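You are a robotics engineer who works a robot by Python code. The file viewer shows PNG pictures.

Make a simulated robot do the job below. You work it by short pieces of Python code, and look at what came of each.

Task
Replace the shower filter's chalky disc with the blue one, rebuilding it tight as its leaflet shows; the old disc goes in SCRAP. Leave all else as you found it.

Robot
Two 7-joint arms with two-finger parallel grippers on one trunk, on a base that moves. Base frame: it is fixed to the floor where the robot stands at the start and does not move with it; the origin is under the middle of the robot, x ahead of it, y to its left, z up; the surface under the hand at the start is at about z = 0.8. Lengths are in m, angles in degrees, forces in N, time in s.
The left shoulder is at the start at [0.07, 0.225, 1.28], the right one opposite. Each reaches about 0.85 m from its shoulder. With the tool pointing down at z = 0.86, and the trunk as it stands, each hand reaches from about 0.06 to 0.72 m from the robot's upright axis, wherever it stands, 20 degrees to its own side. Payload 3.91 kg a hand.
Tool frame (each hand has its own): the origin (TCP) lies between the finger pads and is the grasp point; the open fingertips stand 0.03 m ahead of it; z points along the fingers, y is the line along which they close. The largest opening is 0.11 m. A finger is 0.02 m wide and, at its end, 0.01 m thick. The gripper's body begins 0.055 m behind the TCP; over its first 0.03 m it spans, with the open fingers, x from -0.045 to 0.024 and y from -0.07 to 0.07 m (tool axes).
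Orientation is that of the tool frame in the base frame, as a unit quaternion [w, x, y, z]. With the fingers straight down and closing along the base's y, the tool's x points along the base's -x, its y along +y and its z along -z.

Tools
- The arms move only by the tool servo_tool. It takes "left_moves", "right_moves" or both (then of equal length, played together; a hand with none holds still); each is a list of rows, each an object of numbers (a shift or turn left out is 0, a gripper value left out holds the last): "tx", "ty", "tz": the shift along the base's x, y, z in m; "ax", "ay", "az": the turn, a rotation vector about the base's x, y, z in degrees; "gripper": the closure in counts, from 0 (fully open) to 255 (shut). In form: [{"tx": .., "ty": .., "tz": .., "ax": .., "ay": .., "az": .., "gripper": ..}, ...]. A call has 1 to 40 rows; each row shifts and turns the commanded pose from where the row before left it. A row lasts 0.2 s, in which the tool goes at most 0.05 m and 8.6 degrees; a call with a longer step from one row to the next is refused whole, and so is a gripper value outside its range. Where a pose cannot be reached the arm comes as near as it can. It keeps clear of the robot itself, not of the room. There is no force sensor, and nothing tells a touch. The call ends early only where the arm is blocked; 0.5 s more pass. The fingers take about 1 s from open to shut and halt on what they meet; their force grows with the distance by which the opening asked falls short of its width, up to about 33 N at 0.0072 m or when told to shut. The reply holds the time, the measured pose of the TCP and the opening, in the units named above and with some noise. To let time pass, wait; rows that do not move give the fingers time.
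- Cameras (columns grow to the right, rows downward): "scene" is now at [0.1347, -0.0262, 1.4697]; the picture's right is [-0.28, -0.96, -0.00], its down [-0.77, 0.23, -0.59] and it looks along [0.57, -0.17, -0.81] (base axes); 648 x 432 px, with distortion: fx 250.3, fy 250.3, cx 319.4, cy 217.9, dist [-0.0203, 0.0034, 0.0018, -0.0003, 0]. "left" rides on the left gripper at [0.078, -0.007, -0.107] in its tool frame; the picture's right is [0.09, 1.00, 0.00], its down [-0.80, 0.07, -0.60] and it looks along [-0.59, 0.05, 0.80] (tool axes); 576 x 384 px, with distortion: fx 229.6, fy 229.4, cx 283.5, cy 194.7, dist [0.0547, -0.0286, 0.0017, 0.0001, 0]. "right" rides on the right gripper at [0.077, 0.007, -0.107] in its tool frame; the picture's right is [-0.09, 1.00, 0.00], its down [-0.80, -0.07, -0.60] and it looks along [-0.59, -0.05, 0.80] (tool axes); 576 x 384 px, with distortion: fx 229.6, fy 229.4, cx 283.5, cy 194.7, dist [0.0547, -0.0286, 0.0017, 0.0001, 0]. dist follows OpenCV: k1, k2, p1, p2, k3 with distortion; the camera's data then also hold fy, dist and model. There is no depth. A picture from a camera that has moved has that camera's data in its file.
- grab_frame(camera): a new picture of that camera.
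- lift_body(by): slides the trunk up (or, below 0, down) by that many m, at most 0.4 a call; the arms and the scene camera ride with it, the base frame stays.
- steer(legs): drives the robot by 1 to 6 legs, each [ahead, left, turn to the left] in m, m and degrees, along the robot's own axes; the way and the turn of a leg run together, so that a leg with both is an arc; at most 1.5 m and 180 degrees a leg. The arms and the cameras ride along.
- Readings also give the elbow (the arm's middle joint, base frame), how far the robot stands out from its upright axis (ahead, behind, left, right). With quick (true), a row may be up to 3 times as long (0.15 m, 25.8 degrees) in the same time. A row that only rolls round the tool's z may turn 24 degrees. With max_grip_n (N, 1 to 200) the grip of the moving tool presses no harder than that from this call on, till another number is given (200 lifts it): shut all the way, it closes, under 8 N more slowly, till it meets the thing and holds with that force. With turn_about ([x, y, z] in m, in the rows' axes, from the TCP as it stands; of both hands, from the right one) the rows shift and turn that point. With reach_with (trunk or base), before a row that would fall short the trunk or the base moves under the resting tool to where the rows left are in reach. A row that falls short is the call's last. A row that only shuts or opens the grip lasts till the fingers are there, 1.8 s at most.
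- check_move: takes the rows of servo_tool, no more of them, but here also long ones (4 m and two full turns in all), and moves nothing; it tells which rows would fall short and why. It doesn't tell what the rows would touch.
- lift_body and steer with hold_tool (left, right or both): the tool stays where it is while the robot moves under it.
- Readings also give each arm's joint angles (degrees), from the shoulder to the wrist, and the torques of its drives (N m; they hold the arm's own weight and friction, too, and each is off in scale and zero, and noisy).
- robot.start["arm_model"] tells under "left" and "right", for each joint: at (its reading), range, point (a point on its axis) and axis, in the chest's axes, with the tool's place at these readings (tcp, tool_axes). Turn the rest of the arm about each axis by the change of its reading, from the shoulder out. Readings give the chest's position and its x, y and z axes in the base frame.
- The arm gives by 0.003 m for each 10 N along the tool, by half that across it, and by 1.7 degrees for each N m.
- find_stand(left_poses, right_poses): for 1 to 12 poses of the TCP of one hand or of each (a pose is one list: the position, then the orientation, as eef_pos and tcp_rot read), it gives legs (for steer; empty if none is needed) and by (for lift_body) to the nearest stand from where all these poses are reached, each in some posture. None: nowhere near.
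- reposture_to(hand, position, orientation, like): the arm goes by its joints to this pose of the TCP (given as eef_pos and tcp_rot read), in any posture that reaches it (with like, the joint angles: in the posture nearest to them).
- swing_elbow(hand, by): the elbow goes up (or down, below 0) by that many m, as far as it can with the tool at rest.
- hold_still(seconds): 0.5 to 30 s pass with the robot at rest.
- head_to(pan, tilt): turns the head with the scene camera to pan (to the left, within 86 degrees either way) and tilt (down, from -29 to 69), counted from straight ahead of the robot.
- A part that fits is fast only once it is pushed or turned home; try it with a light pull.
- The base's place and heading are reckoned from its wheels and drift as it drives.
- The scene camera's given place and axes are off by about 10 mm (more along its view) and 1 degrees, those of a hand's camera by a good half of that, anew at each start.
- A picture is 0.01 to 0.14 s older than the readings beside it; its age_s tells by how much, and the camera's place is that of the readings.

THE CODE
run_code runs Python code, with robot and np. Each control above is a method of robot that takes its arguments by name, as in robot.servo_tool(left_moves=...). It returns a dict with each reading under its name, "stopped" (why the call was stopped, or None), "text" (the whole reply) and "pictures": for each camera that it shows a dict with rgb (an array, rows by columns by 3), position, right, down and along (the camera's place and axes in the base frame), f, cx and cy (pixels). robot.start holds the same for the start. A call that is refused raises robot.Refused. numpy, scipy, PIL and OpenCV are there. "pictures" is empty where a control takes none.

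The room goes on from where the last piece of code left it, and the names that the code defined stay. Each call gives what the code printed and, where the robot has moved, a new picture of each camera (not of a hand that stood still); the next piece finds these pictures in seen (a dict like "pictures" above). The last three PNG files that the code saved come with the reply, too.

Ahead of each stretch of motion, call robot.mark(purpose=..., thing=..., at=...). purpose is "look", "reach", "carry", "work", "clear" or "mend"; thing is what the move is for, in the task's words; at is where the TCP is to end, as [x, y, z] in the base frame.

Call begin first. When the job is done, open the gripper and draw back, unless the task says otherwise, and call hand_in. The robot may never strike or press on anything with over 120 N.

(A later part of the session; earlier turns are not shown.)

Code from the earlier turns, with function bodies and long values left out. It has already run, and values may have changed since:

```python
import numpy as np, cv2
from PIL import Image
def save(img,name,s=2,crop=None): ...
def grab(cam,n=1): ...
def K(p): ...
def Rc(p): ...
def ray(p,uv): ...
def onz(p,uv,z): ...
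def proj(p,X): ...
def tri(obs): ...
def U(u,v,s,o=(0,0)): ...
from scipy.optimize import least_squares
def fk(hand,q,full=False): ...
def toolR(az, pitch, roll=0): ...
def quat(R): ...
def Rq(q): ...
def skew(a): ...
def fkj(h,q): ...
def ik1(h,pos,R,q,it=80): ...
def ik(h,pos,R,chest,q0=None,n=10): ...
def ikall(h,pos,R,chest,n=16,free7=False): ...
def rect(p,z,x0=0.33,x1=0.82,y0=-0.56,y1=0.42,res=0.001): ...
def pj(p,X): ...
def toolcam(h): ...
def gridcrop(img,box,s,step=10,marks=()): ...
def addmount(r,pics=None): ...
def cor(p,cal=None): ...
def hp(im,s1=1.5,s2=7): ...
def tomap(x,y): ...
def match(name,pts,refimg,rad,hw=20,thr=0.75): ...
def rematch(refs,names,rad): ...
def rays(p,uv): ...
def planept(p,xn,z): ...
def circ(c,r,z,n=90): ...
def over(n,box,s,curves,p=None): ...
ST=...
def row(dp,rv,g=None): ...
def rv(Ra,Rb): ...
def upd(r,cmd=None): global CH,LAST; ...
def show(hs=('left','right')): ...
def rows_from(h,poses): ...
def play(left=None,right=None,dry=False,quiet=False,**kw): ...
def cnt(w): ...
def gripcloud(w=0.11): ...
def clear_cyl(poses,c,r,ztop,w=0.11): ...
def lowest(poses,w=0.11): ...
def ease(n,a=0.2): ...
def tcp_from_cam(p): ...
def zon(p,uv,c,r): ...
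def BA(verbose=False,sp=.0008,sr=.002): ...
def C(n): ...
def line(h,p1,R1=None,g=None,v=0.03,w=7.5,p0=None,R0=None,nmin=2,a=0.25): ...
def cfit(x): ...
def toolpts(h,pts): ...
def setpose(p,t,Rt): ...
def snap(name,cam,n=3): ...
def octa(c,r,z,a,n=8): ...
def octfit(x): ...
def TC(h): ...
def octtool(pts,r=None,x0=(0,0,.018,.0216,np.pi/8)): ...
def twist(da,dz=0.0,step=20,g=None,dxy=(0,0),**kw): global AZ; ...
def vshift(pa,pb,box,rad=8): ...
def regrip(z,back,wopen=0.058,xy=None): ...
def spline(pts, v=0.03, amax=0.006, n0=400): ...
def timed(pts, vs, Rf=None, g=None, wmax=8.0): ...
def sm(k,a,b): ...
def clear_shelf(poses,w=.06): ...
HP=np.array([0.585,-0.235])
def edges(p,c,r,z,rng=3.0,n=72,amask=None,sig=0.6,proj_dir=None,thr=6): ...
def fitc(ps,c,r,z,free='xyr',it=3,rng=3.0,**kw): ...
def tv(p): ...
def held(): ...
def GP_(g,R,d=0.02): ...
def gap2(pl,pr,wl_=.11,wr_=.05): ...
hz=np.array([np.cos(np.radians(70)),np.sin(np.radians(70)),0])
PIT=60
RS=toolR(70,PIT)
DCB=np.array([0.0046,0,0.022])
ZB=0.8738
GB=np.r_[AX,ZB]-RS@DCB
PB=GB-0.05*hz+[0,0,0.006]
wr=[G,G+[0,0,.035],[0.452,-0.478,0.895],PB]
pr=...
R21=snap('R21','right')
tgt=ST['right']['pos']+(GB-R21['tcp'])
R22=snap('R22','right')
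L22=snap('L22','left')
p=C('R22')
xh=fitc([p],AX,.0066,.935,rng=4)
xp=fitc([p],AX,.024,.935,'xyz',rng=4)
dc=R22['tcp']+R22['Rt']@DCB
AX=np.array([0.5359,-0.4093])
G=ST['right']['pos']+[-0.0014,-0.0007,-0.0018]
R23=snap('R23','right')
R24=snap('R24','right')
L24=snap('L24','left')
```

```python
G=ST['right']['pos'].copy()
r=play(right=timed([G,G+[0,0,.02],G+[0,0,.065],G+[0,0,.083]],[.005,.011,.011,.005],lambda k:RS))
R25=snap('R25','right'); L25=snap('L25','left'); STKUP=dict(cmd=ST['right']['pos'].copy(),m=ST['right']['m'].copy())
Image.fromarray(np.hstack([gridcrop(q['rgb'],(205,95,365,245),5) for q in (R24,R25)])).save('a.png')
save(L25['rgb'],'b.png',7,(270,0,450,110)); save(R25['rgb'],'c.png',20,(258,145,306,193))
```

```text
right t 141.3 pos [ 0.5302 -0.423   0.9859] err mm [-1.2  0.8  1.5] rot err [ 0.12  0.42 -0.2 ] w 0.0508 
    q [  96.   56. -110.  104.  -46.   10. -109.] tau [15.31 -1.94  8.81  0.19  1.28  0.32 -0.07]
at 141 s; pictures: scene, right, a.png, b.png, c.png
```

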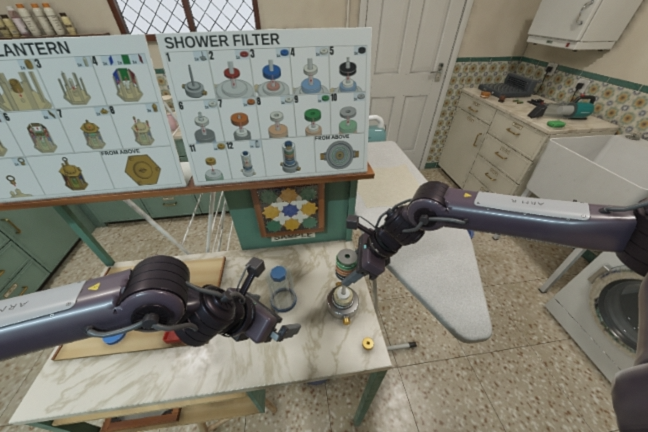

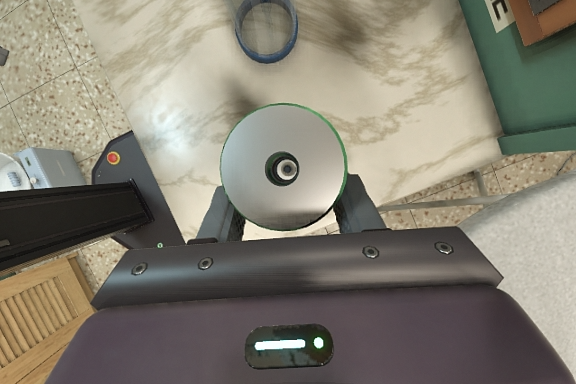

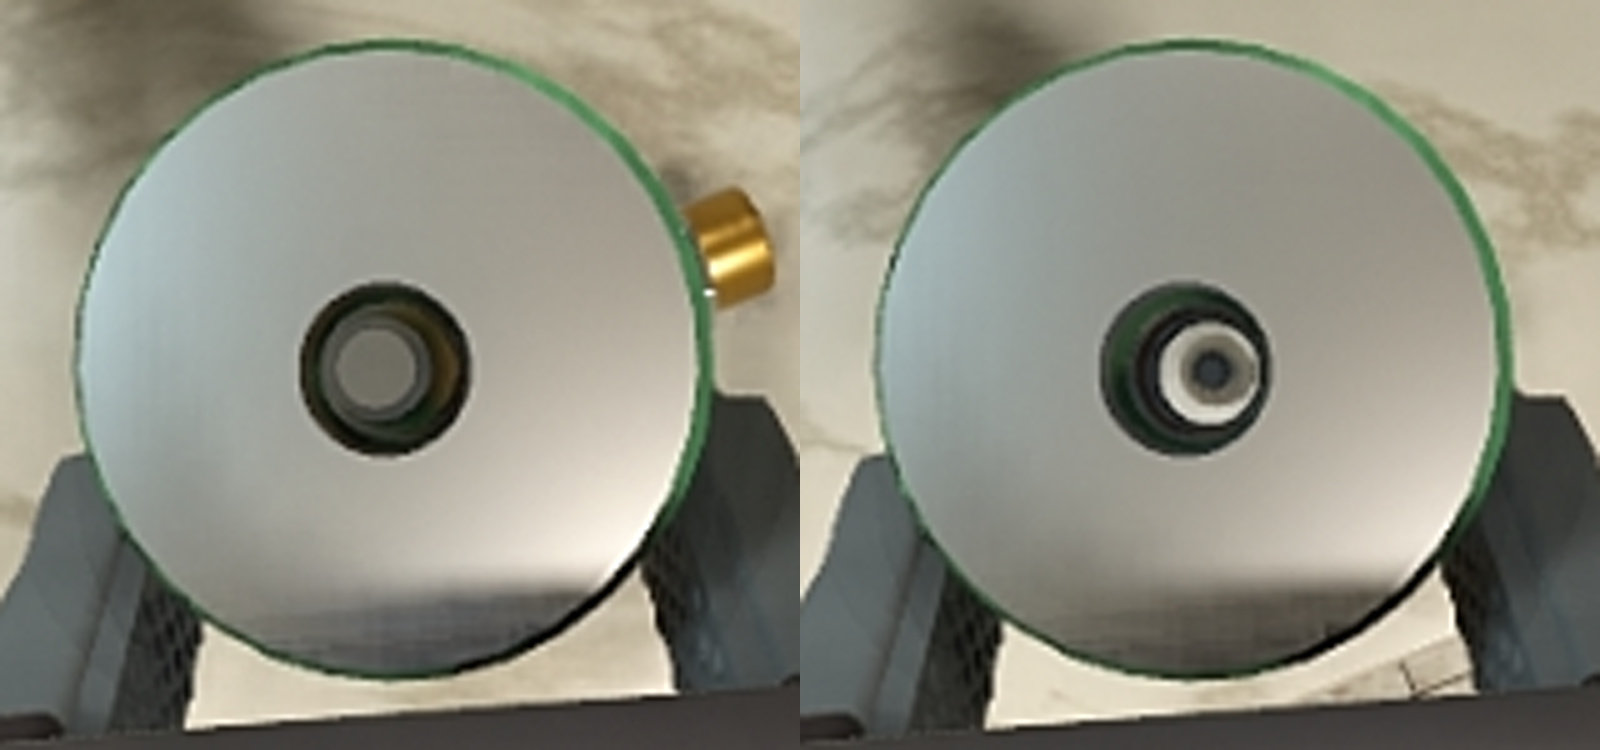

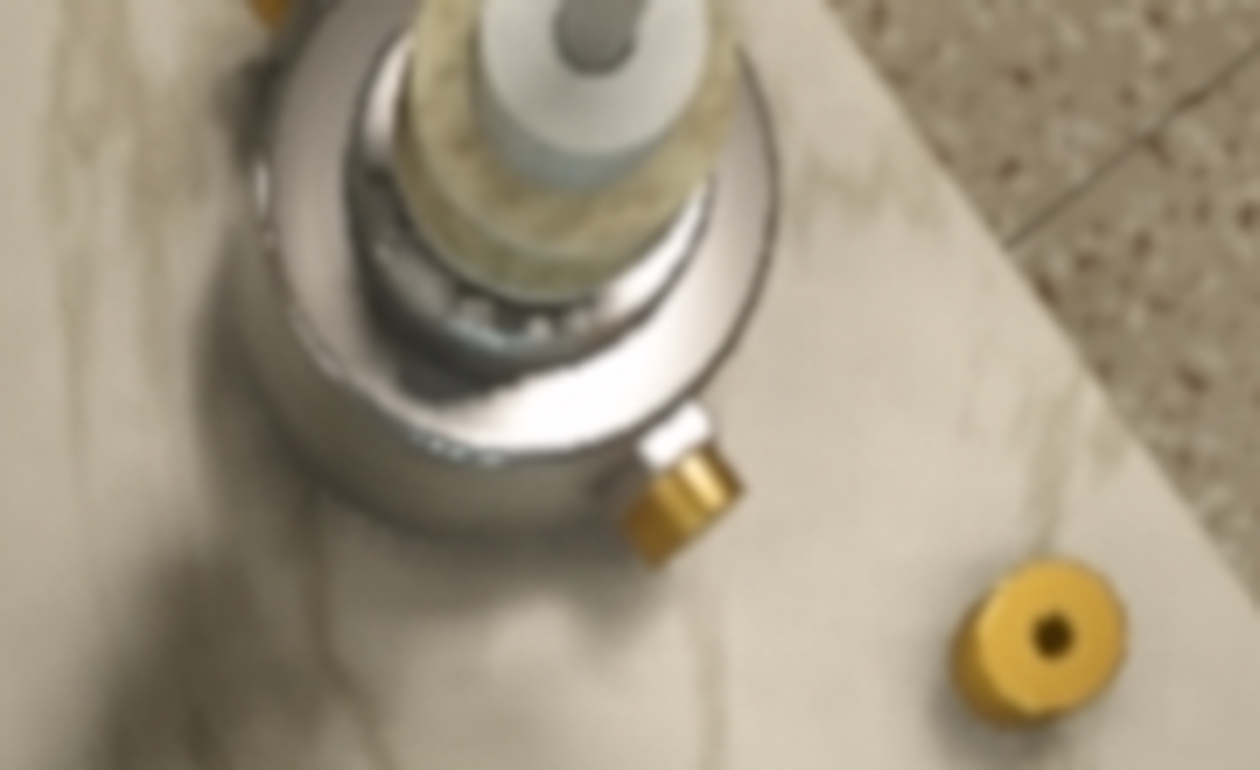

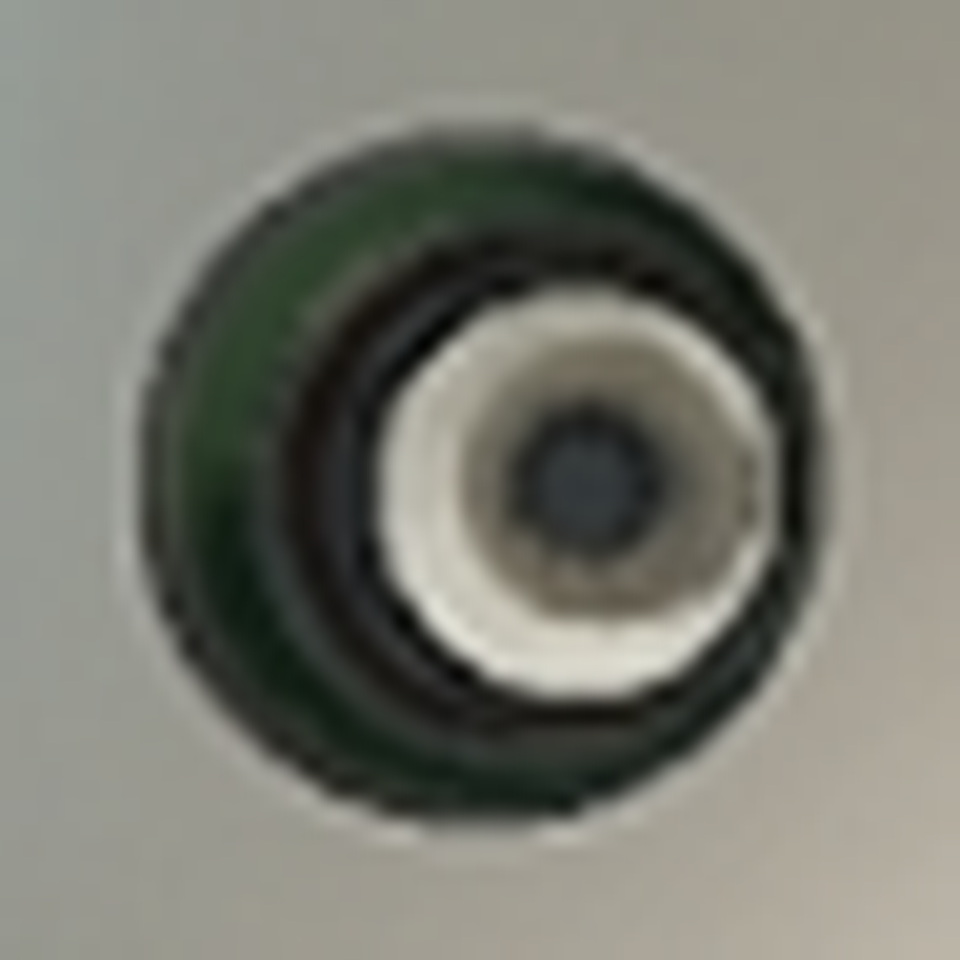

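```python
def hv(h,v,p=60):
    c,s=np.cos(np.radians(p)),np.sin(np.radians(p)); return np.array([h*s+v*c,0,h*c-v*s])
DBOT=hv(0.009,-0.0323)      # tool point at the underside of a part that lies on a surface
PK=np.array([0.648,-0.447,0.835])-RS@DCB
G=ST['right']['pos'].copy()
wr=[G,G+[0.035,-0.014,0.002],G+[0.078,-0.03,-0.022],[PK[0]-.003,PK[1],0.90],PK]
pr=timed(wr,[.005,.014,.017,.017,.005],lambda k:RS)
print(len(pr),'rod',clear_cyl(pr,AX,.005,.951,.051).round(3),'shelf',clear_shelf(pr,.051).min().round(3),'base',clear_cyl(pr,AX,.068,.83,.051).min(),'hous',clear_cyl(pr,HP,.04,.95,.051).min())
RL=toolR(-45,60); hl=np.array([np.cos(np.radians(-45)),np.sin(np.radians(-45)),0])
ZCH=0.8578
GS=np.r_[AX,ZCH]-RL@DBOT
PS=GS-0.04*hl+[0,0,0.02]
L0_=ST['left']['pos'].copy(); R0_=ST['left']['R']
pl=timed([L0_,[0.46,-0.30,0.965],PS],[.008,.02,.008],lambda k:toolR(-45,57+3*k/2),g=cnt(.06))
pl=[(L0_,R0_,cnt(.06))]*(len(pr)-len(pl))+pl
print(len(pl),'hous',clear_cyl(pl,HP,.04,.95,.06).min(),'rod',clear_cyl(pl,AX,.005,.951,.06).min(),gap2(pl,pr,.06,.051).round(3))
print('at work',gap2([(GS,RL),(GS+[0,0,.11],RL),(GS-[0,0,.014],RL)],[pr[-1]],.075,.051),clear_cyl([(GS,RL),(GS-[0,0,.014],RL)],HP,.04,.95))
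play(left=pl,right=pr,dry=True)
```

```text
17 rod [0.016 0.011 0.007 0.007 0.011 0.021 0.034 0.041 0.049 0.055 0.049 0.045 0.046 0.046 0.047 0.047 0.047] shelf 0.021 base 0.014785580320883437 hous 0.13309625545609186
17 hous 0.047648665693160196 rod 0.034269615804417806 [0.128 0.134 0.135 0.137 0.14  0.142 0.143 0.141 0.135 0.128 0.122 0.115 0.106 0.098 0.09  0.083 0.077]
at work [0.0393 0.0552 0.0385] [0.048 0.048]
17 rows: every row is in reach
at 141 s; pictures: scene
```

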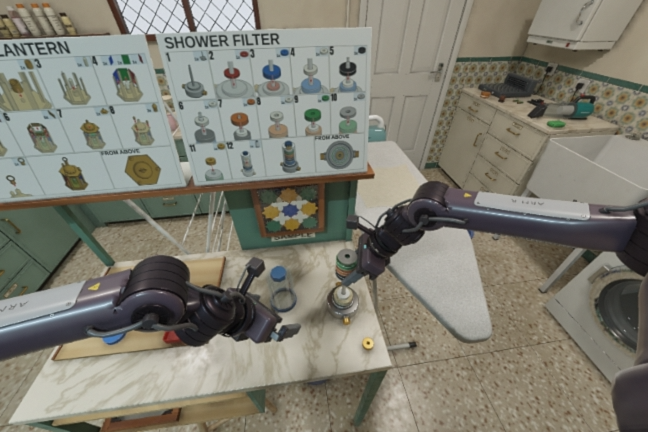

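```python
wr=[G,G+[0.012,-0.005,0.006],G+[0.045,-0.018,0.005],G+[0.080,-0.031,-0.024],[PK[0]-.003,PK[1],0.90],PK]
pr=timed(wr,[.005,.011,.015,.017,.017,.005],lambda k:RS); PRK=pr
print(len(pr),clear_cyl(pr,AX,.005,.951,.051).min(),clear_shelf(pr,.051).min())
pl=timed([L0_,[0.46,-0.30,0.965],PS],[.008,.02,.008],lambda k:toolR(-45,57+3*k/2),g=cnt(.06))
pl=[(L0_,R0_,cnt(.06))]*(len(pr)-len(pl))+pl
robot.mark(purpose="carry",thing="upper stack held aside; left hand to the white spacer",at=PK.tolist())
r=play(left=pl,right=pr)
L26=snap('L26','left',5); R26=snap('R26','right')
Image.fromarray(over('L26',(190,20,400,240),5,[circ(AX,.018,.8665),circ(AX,.027,.8575),circ(AX,.003,.9495),circ(AX,.048,.828)])).save('a.png')
Image.fromarray(np.hstack([gridcrop(q['rgb'],(205,95,365,245),5) for q in (R25,R26)])).save('b.png')
```

```text
17 0.00952918634293304 0.020784942960430097
left t 145.8 pos [ 0.503  -0.3746  0.9086] err mm [ 1.7  0.1 -1.5] rot err [-0.24 -0.41 -0.18] w 0.0597 
    q [  75.   13. -100.   91.  -48.  -29.  -69.] tau [16.88 -0.58  7.92  2.52  1.18 -0.23 -0.06]
right t 145.8 pos [ 0.64   -0.4594  0.8521] err mm [-2.9  1.7  0.3] rot err [ 0.1   0.17 -0.53] w 0.0508 
    q [  80.   34. -115.   61.  -34.   25. -122.] tau [20.31 -0.57  7.04 -0.75  1.13  0.37 -0.08]
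at 146 s; pictures: scene, right, left, a.png, b.png
```

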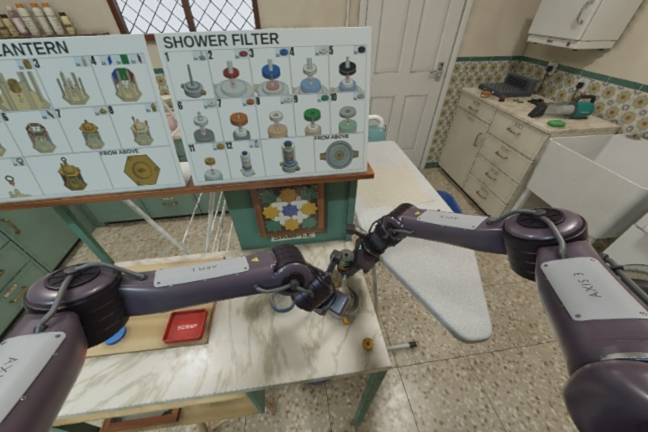

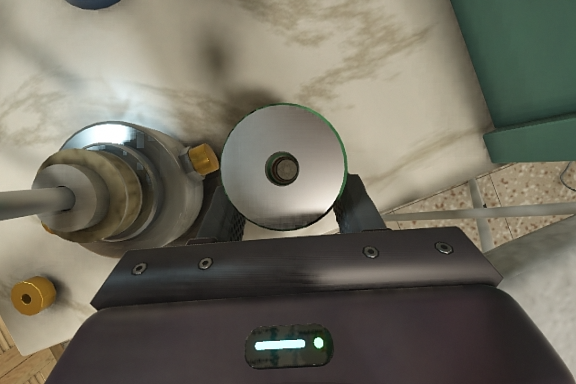

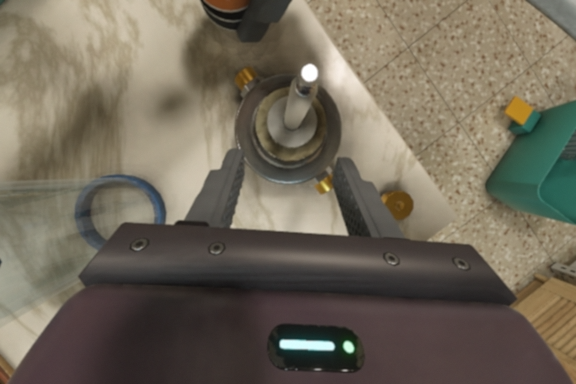

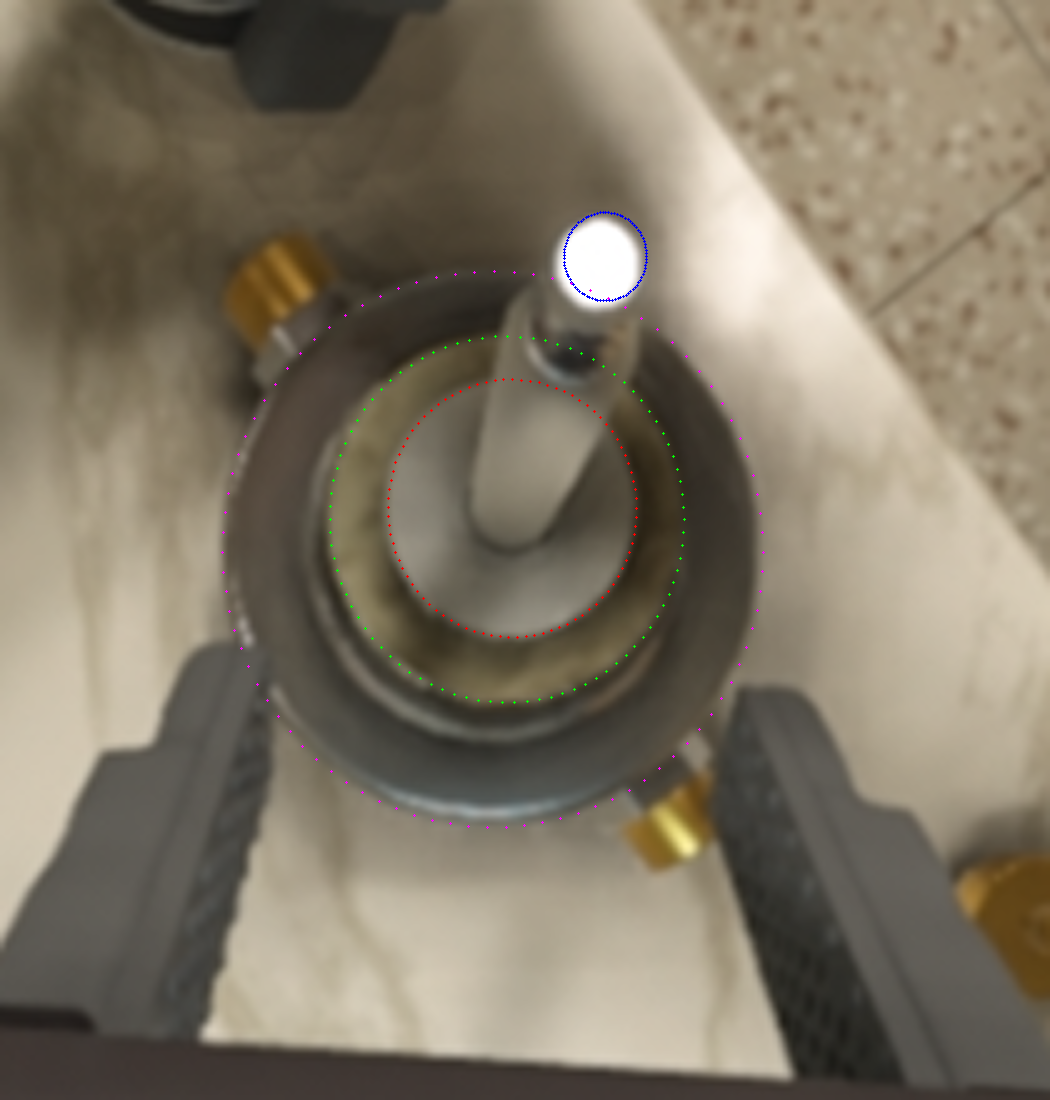

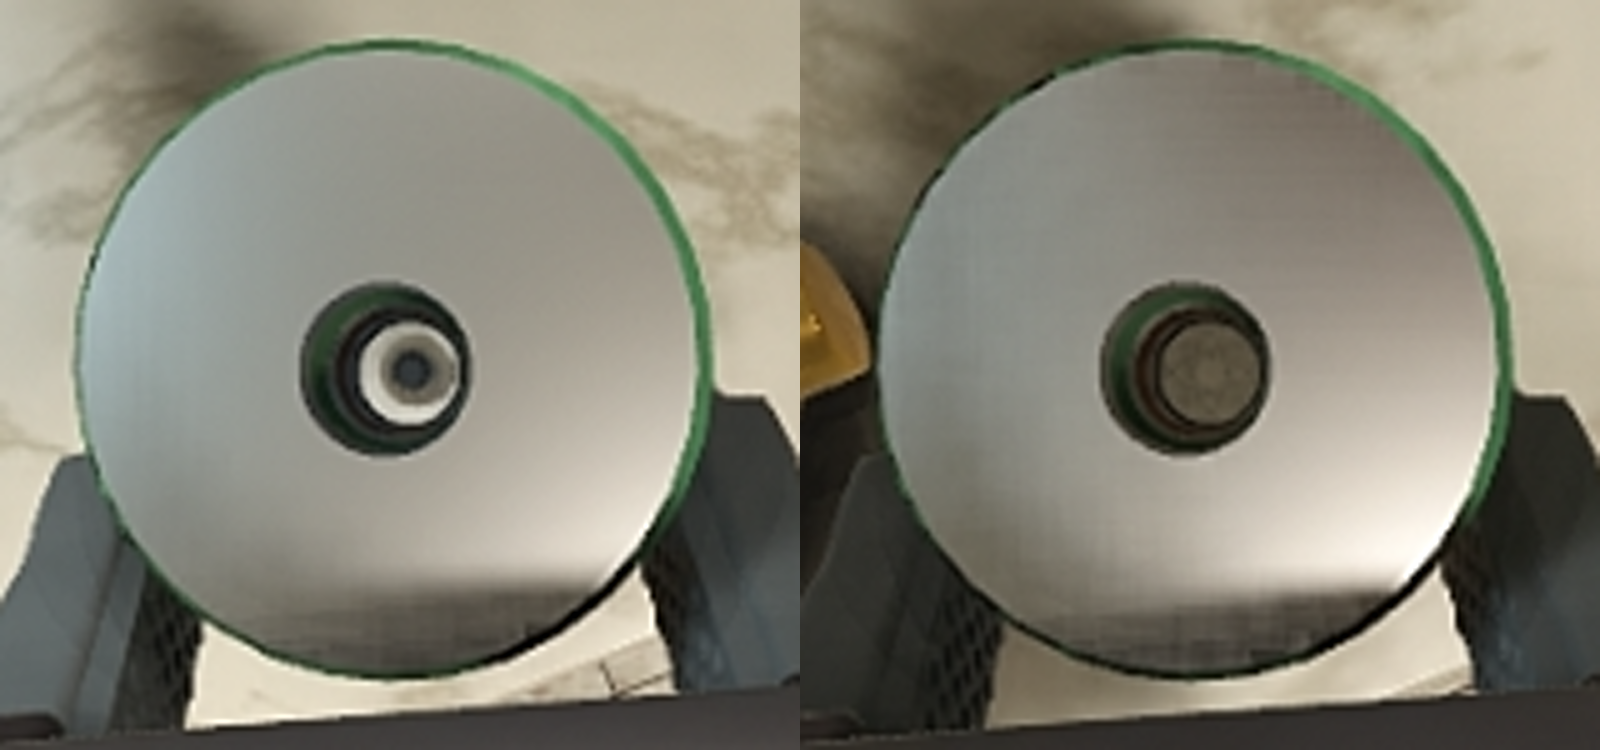

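```python
def enh(im,lo=0,hi=200,g=0.7): return (np.clip((im.astype(np.float32)-lo)/(hi-lo),0,1)**g*255).astype(np.uint8)
L26=snap('L26','left',10); R26=snap('R26','right',6)
def dots(p,box,s,curves,e=None):
    q=dict(p); 
    if e: q['rgb']=enh(p['rgb'],*e)
    return over(None,box,s,curves,p=q)
Image.fromarray(dots(C('L26'),(275,55,330,140),14,[circ(AX,.006,.935,24),circ(AX,.006,.8665,24)],(30,190,1))).save('a.png')
Image.fromarray(dots(C('R26'),(0,150,130,250),10,[circ(AX,.006,.8665,24),circ(AX,.006,.89,24),circ(AX,.006,.905,24)],(0,220,1))).save('b.png')
Image.fromarray(dots(C('R21'),(245,0,305,60),18,[circ(AX,.006,.935,24)],(0,150,.6))).save('c.png')
```

```text
at 146 s; pictures: a.png, b.png, c.png
```

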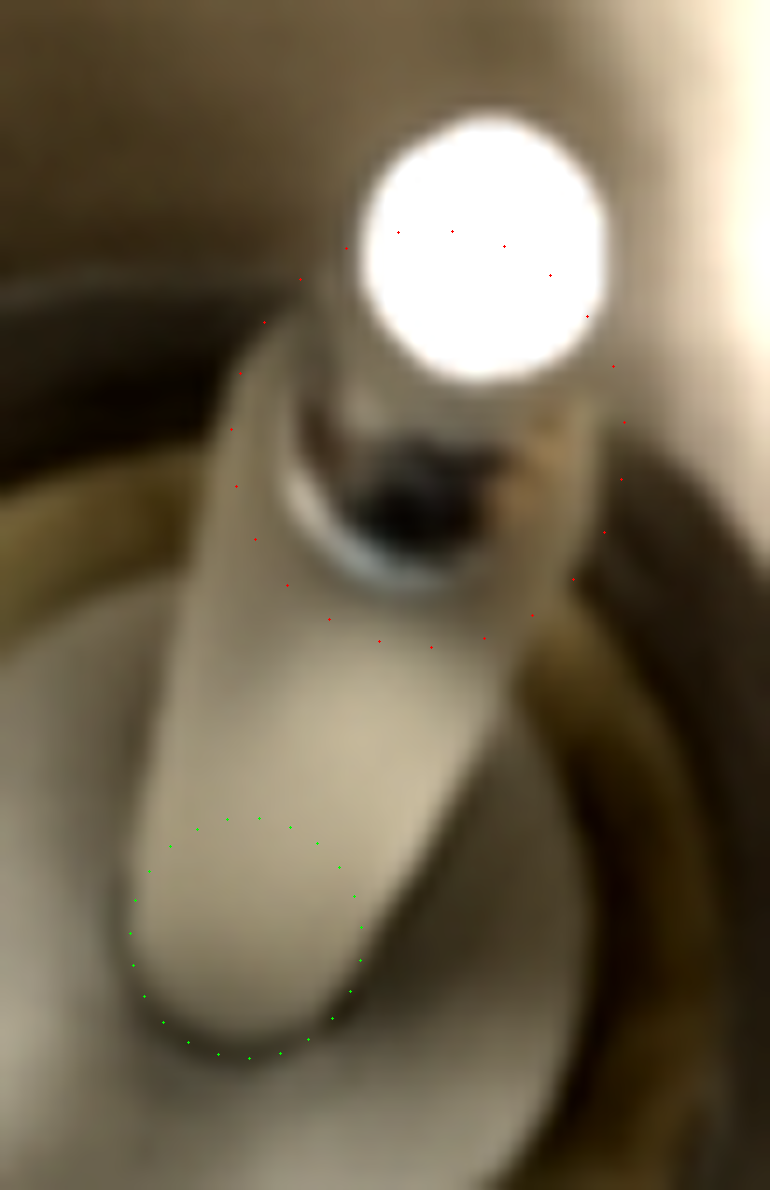

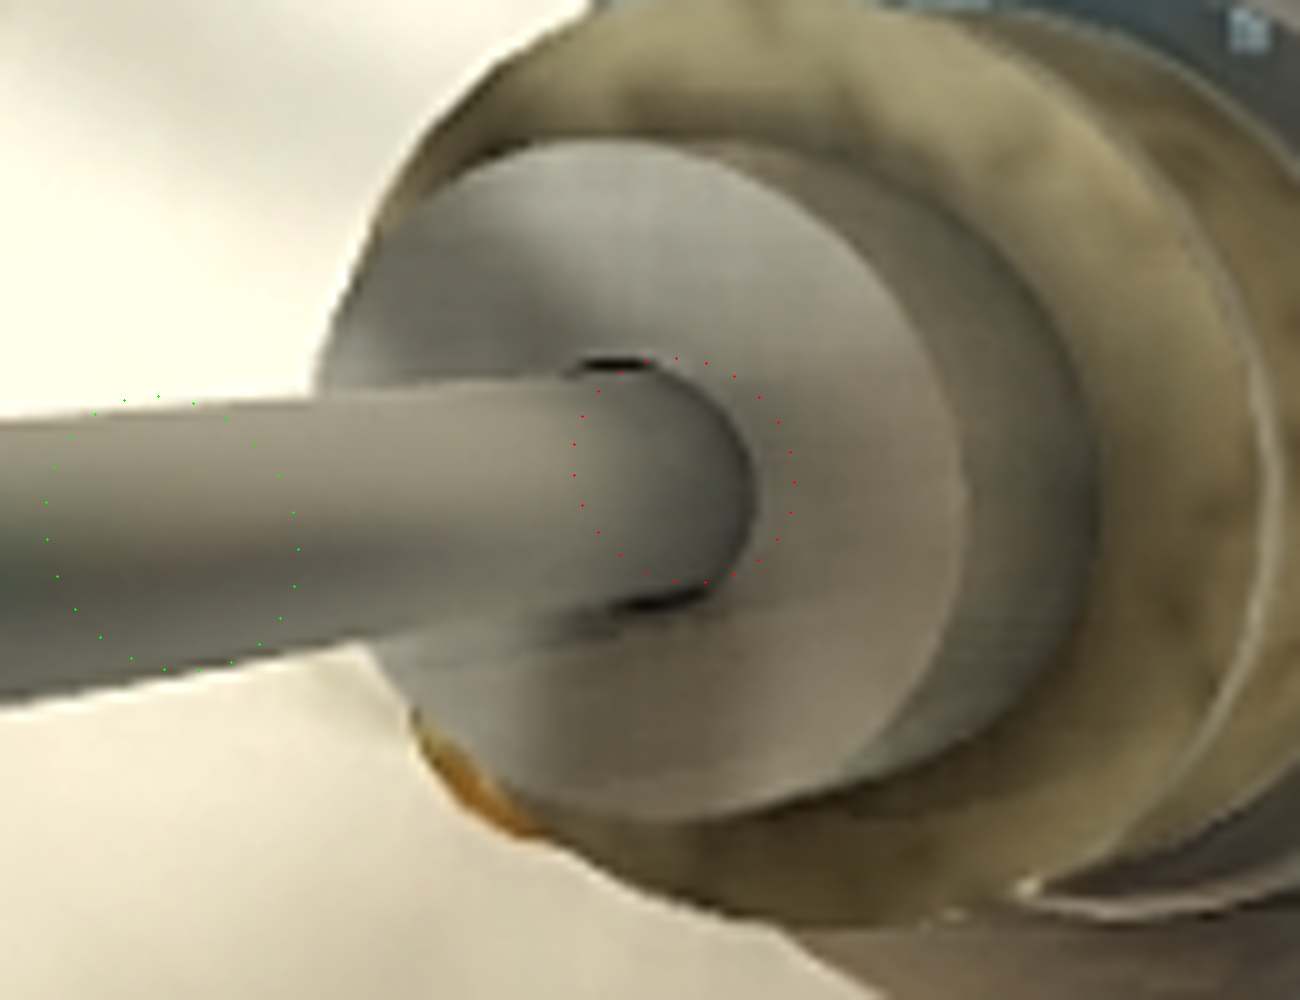

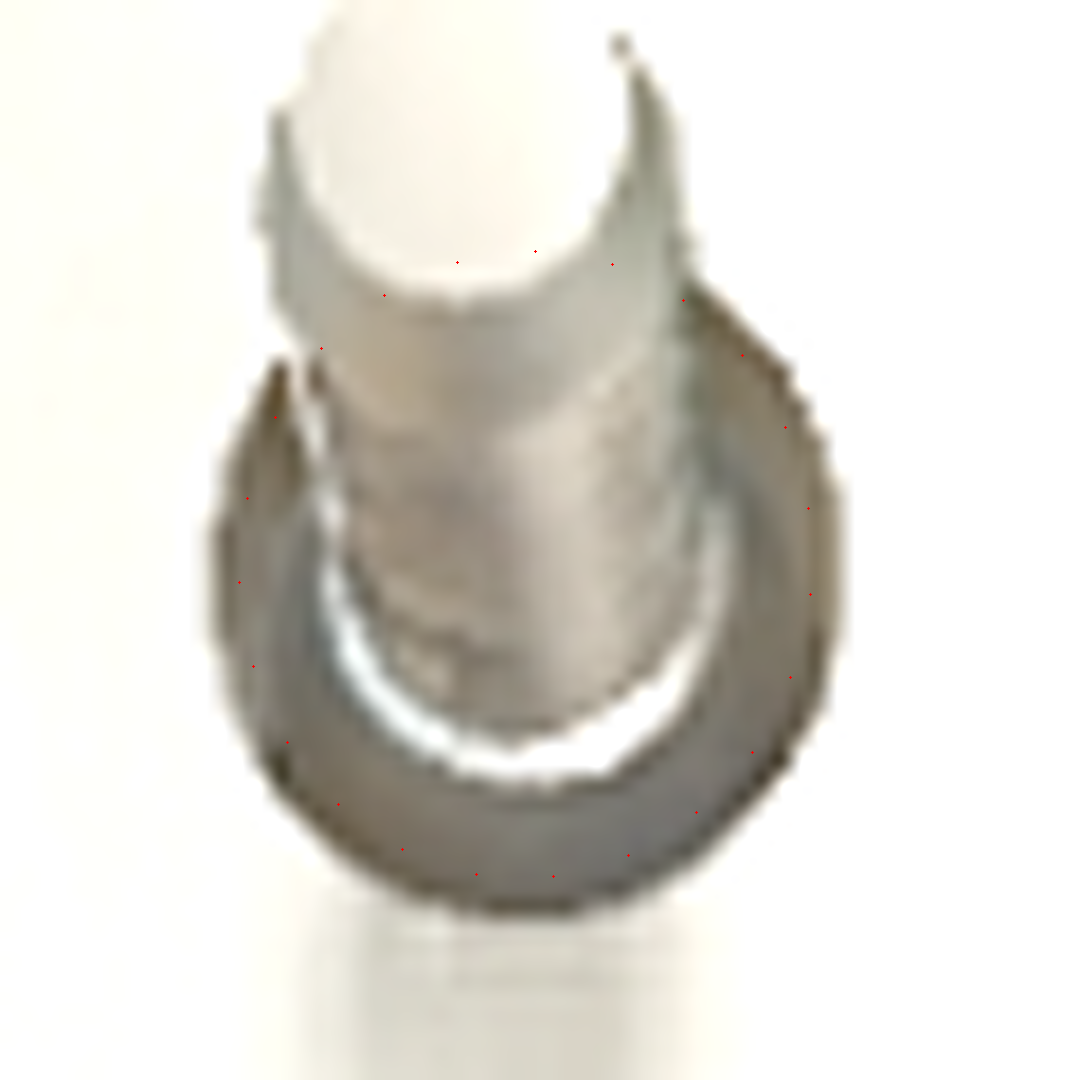

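```python
print(fitc([C('L26')],AX,.018,.8668,amask=(50,260)),fitc([C('L26')],AX,.027,.8575,amask=(40,270)))
robot.mark(purpose="reach",thing="white spacer",at=GS.tolist())
tgt=ST['left']['pos']+(GS-L26['tcp'])
L0_=ST['left']['pos'].copy()
r=play(left=timed([L0_,tgt-0.008*hl+[0,0,.008],tgt],[.008,.013,.004],lambda k:RL))
L27=snap('L27','left',5); R27=snap('R27','right')
p=C('L27'); xs=fitc([p],AX,.018,.8668,rng=4,amask=(60,380)); xc=fitc([p],AX,.027,.8575,rng=3); print(xs,xc)
dc=L27['tcp']+L27['Rt']@DBOT; print('aim',dc)
Image.fromarray(over('L27',(225,105,365,240),8,[circ(xs[0],xs[0][2],.8668),circ(xc[0],xc[0][2],.8575),circ(dc,.018,.8668)])).save('a.png')
save(R27['rgb'],'b.png',6,(0,110,200,290))
```

```text
(array([ 0.5361, -0.4091,  0.0181,  0.8668]), 0.08, 72) (array([ 0.5361, -0.409 ,  0.0271,  0.8575]), 0.08, 63)
left t 147.1 pos [ 0.5277 -0.4033  0.8895] err mm [-0.2 -1.  -2.7] rot err [-0.2  -0.31 -0.19] w 0.0597 
    q [  74.    7. -100.   80.  -45.  -26.  -73.] tau [17.54 -0.52  7.54  2.37  1.19 -0.4   0.03]
(array([ 0.5355, -0.4106,  0.0178,  0.8668]), 0.02, 69) (array([ 0.5365, -0.4111,  0.0273,  0.8575]), 0.22, 56)
aim [ 0.5343 -0.4097  0.857 ]
at 147 s; pictures: scene, left, a.png, b.png
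```

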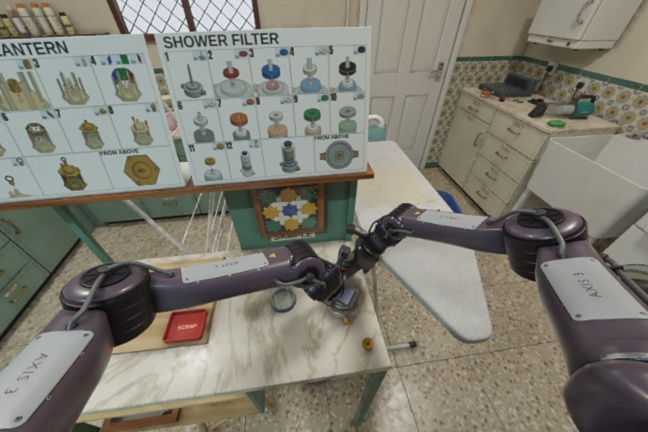

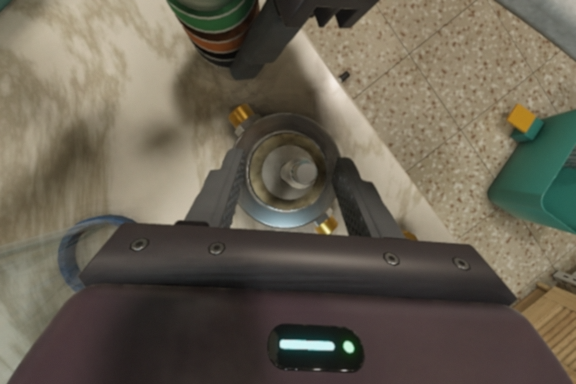

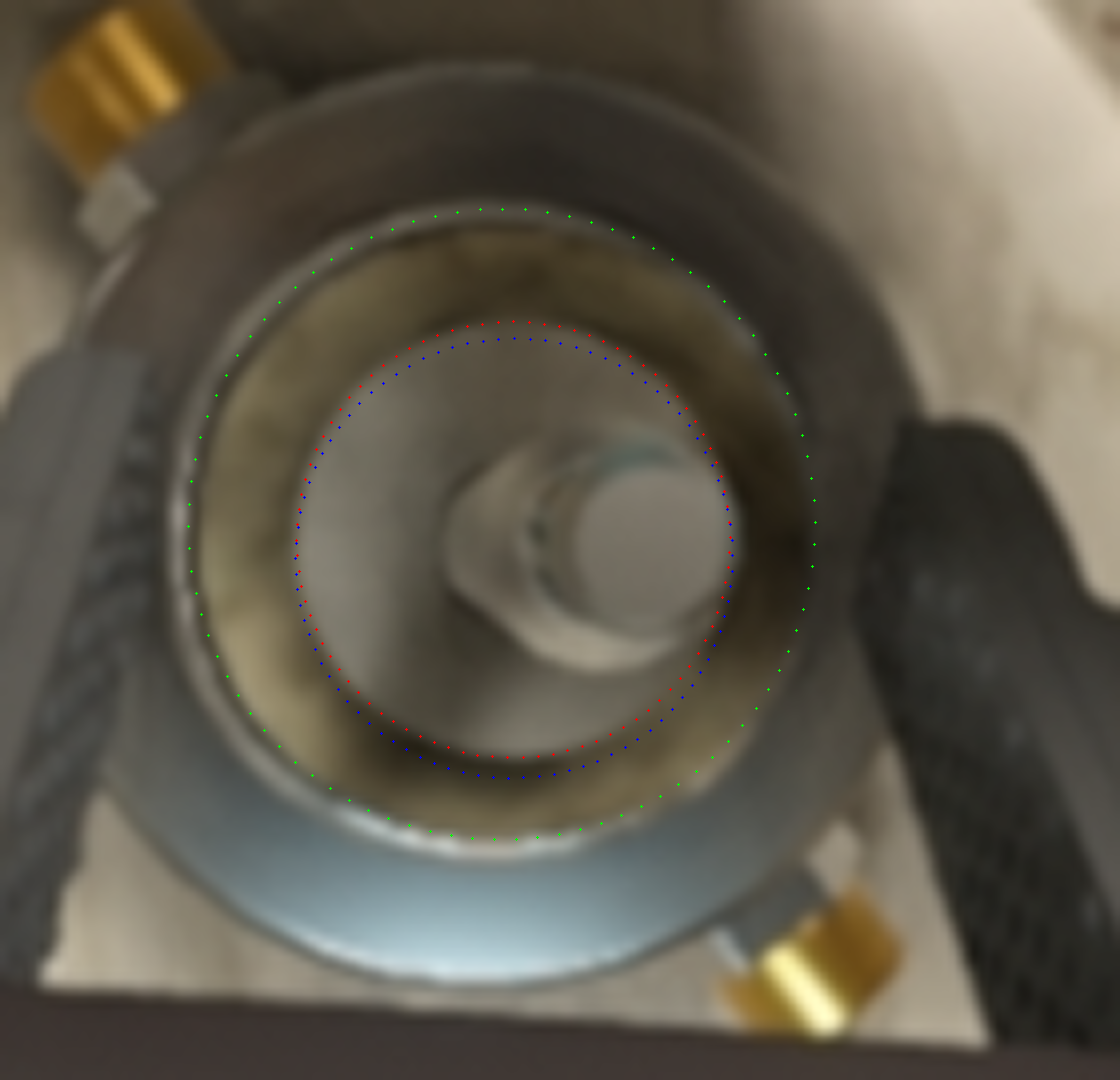

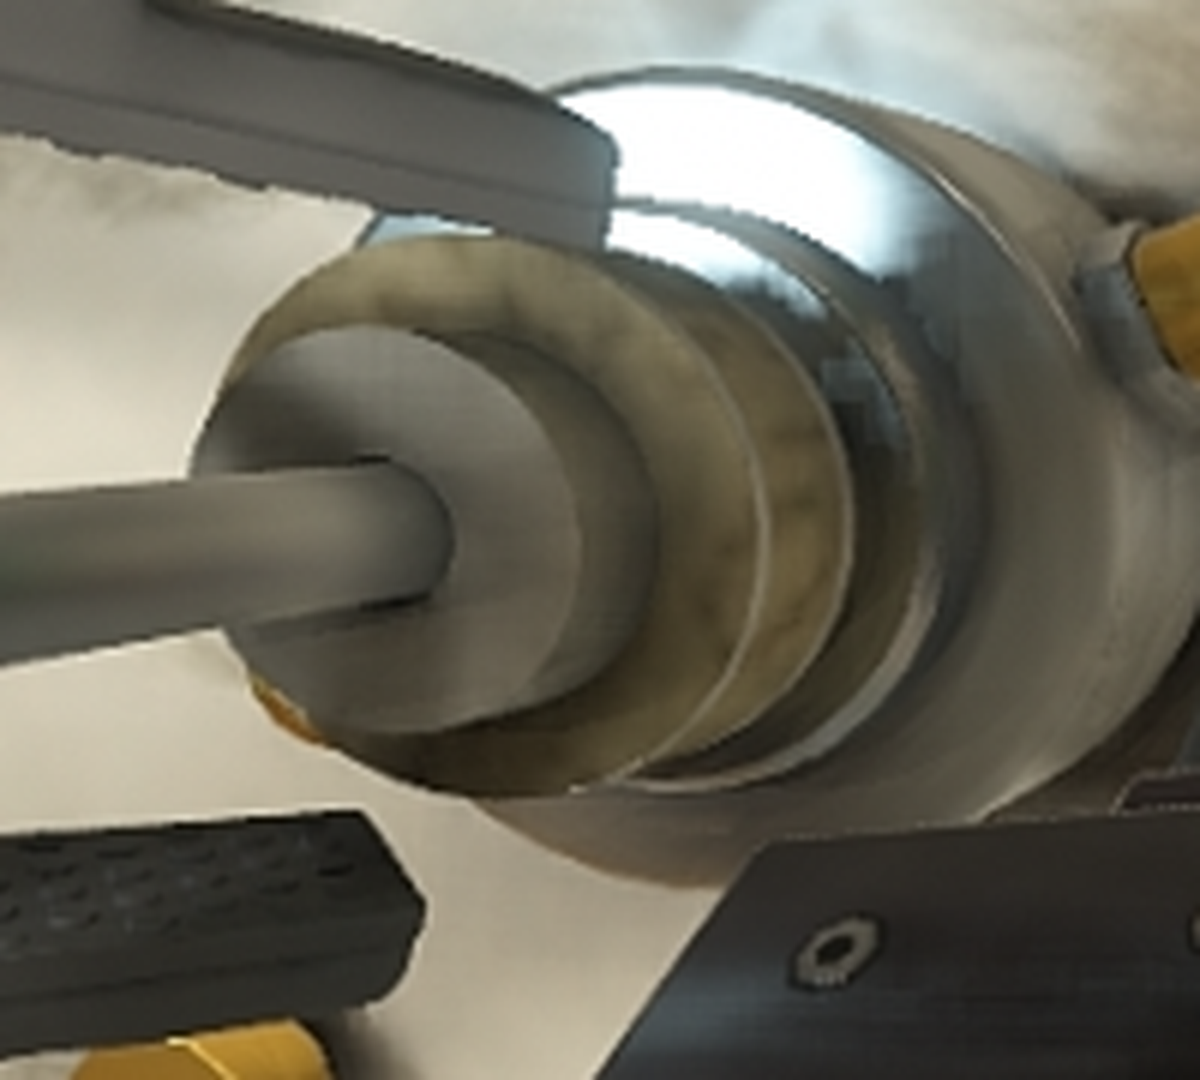

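```python
G=ST['left']['pos']+[0.001,-0.0007,0.0012]
r=play(left=[(G,RL),(G,RL,255)],max_grip_n=15)
L28=snap('L28','left',4); SPC=dict(cmd=G.copy(),m=ST['left']['m'].copy())
if 0.03<ST['left']['w']<0.038:
    robot.mark(purpose="carry",thing="white spacer",at=(np.array([0.455,-0.315,0.798])-RL@DBOT).tolist())
    r=play(left=[(G+[0,0,.001*k],RL) for k in (2,6,10)])
L29=snap('L29','left',4); R29=snap('R29','right')
Image.fromarray(np.hstack([gridcrop(enh(q['rgb'],0,200,.8),(235,115,345,230),7) for q in (L28,L29)])).save('a.png')
save(R29['rgb'],'b.png',6,(0,110,200,290))
```

```text
left t 148.2 pos [ 0.5293 -0.4036  0.8916] err mm [ 0.4 -0.6 -1.8] rot err [-0.   -0.12 -0.14] w 0.0508 
    q [  74.    6. -100.   80.  -46.  -26.  -72.] tau [17.49 -2.31  8.    2.02  1.13 -0.26 -0.01]
at 148 s; pictures: scene, left, a.png, b.png
```

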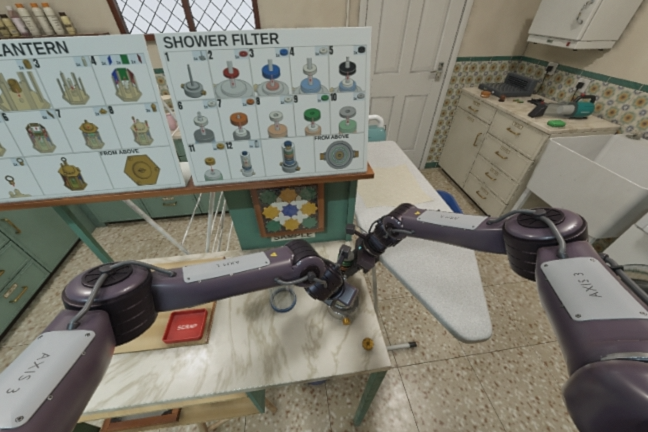

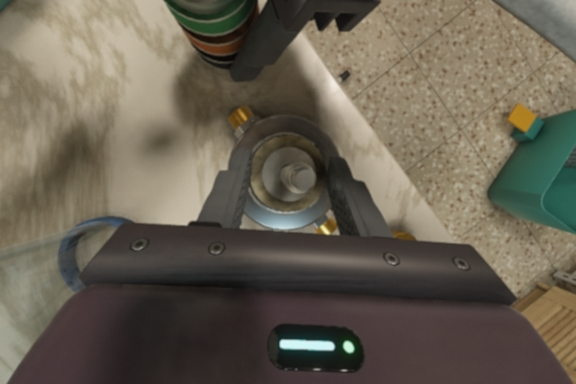

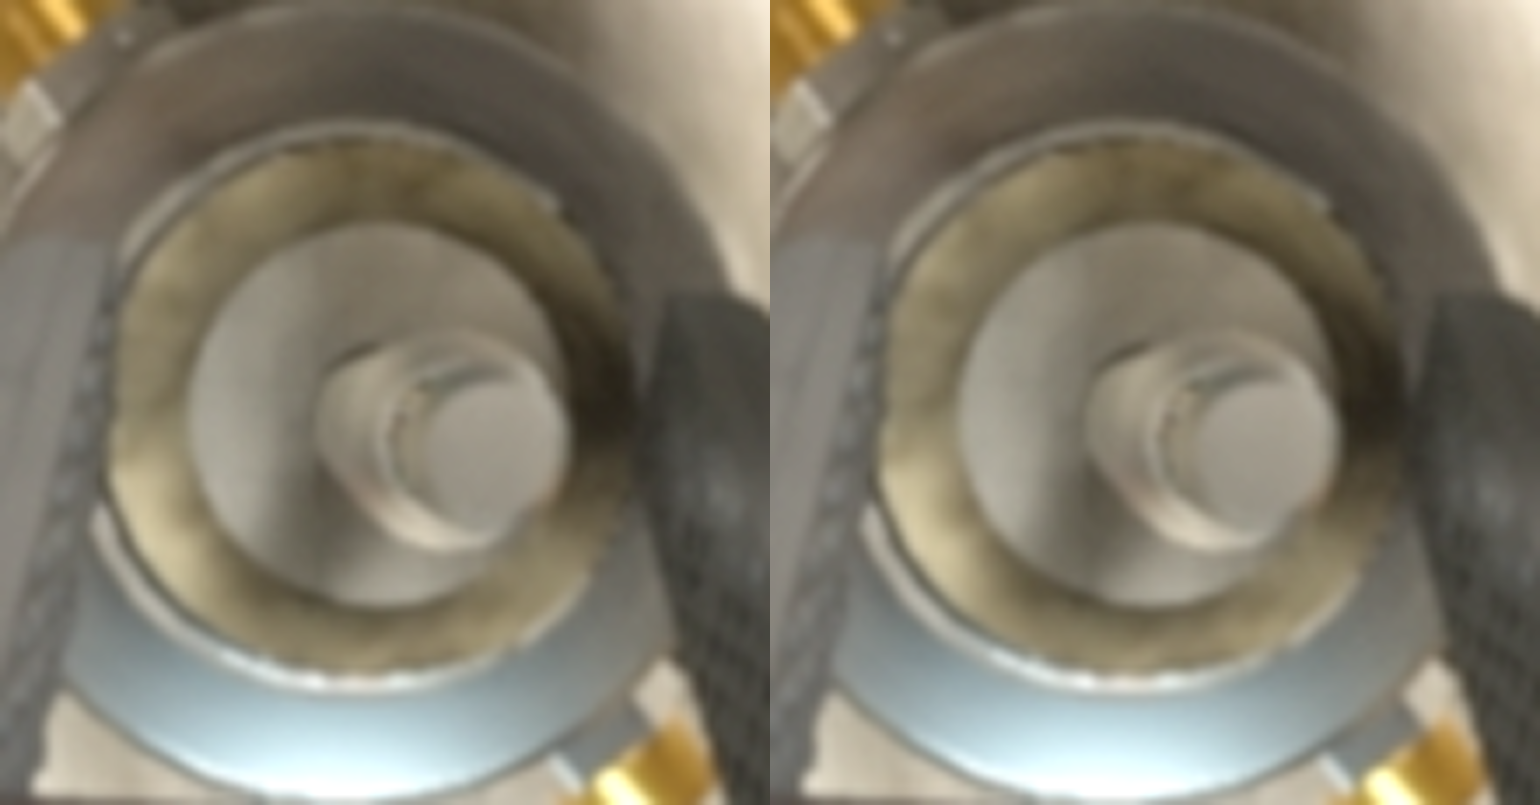

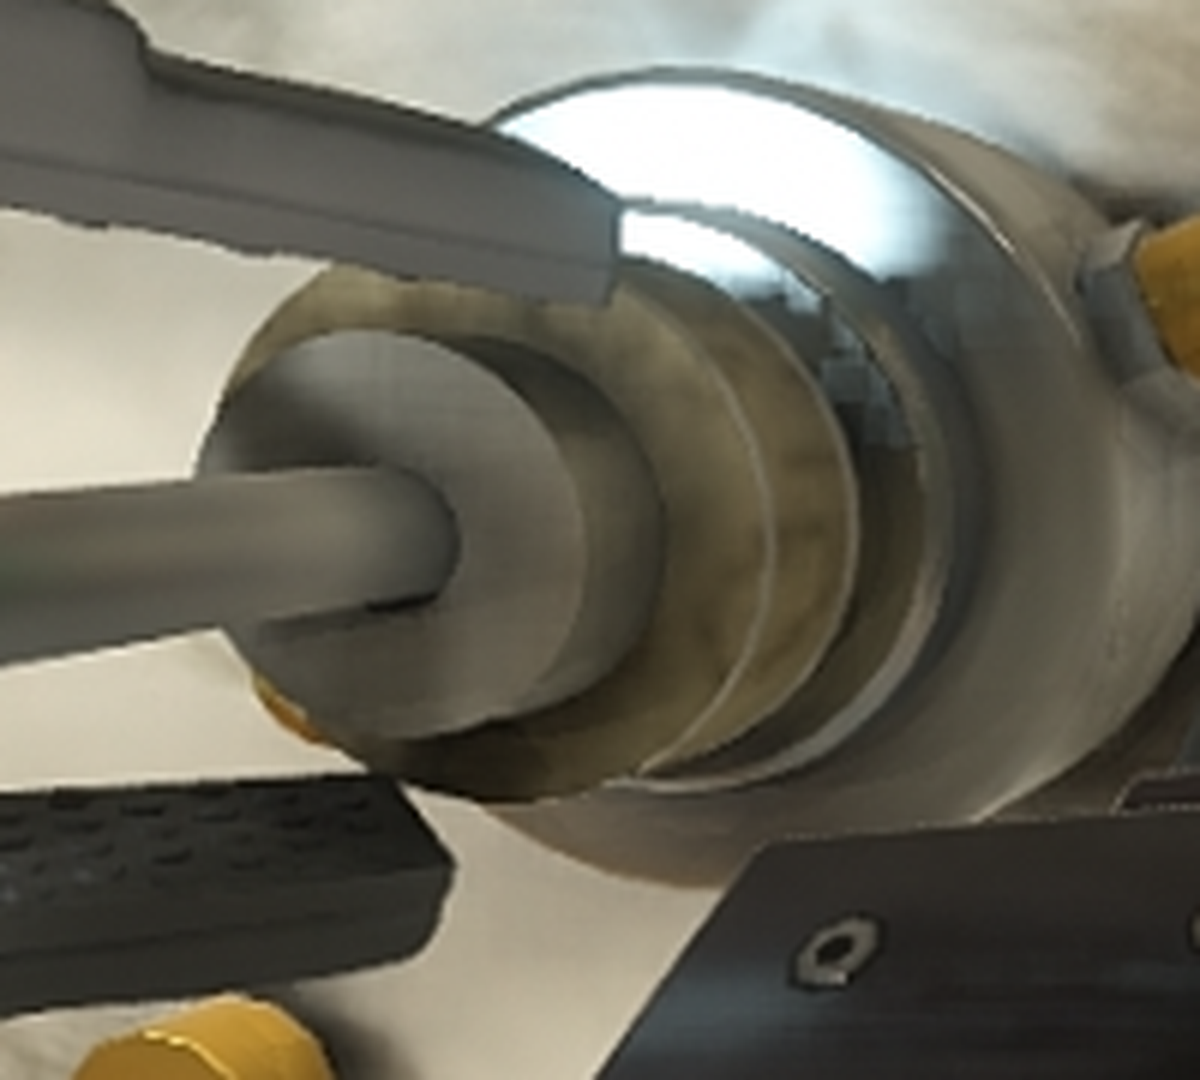

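```python
p=C('R29'); ny=RL[:,1]
def onplane(p,uv,n,x0):
    o_,d_=ray(p,uv); return o_+d_*((x0-o_)@n)/(d_@n)
A3=np.r_[AX,0]
for s_,pts in ((1,[(368,773),(455,865)]),(-1,[(610,305)])):
    for q in pts: 
        X=onplane(p,U(*q,6,(0,110)),ny,A3+s_*0.0254*ny); print(s_,X,'h',(X-A3)@hl)
print('model corners',toolpts('left',[[-.0093,.0254,.03],[.0093,.0254,.03],[.0093,-.0254,.03]]))
def fitpts(p,uv,r,z0):
    e=rays(p,np.array(uv))
    o=least_squares(lambda x:(np.linalg.norm(planept(p,e,x[2])[:,:2]-x[:2],axis=1)-r)*1000,[*AX,z0],x_scale=.001); return o.x,o.fun.std()
sp=[(200,460),(260,365),(370,330),(480,365),(555,450),(583,560),(555,660),(490,718),(400,738)]
ch=[(228,390),(285,300),(650,308),(730,400),(770,530),(745,660),(690,745),(640,775),(520,802),(400,785)]
for nm,pts,rr in (('spacer',sp,(.0175,.018)),('chalky',ch,(.026,.0265,.027))):
    for r_ in rr: print(nm,r_,fitpts(p,[U(*q,6,(0,110)) for q in pts],r_,.86))
```

```text
1 [ 0.5173 -0.4266  0.8635] h -0.000896431374086628
1 [ 0.5291 -0.4384  0.8717] h 0.015724464164863387
-1 [ 0.5647 -0.4021  0.8704] h 0.015274108463650654
model corners [[ 0.5163 -0.4264  0.8609]
 [ 0.5276 -0.4379  0.8703]
 [ 0.5636 -0.402   0.8703]]
spacer 0.0175 (array([ 0.5367, -0.4106,  0.8702]), np.float64(0.15388990587242887))
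spacer 0.018 (array([ 0.5335, -0.4096,  0.8669]), np.float64(0.15828676029707328))
chalky 0.026 (array([ 0.5391, -0.4117,  0.8636]), np.float64(0.23664038837285076))
chalky 0.0265 (array([ 0.537 , -0.411 ,  0.8613]), np.float64(0.24119116506902966))
chalky 0.027 (array([ 0.5349, -0.4103,  0.8589]), np.float64(0.24574194175432376))
at 148 s; pictures: none, as the robot has not moved
```

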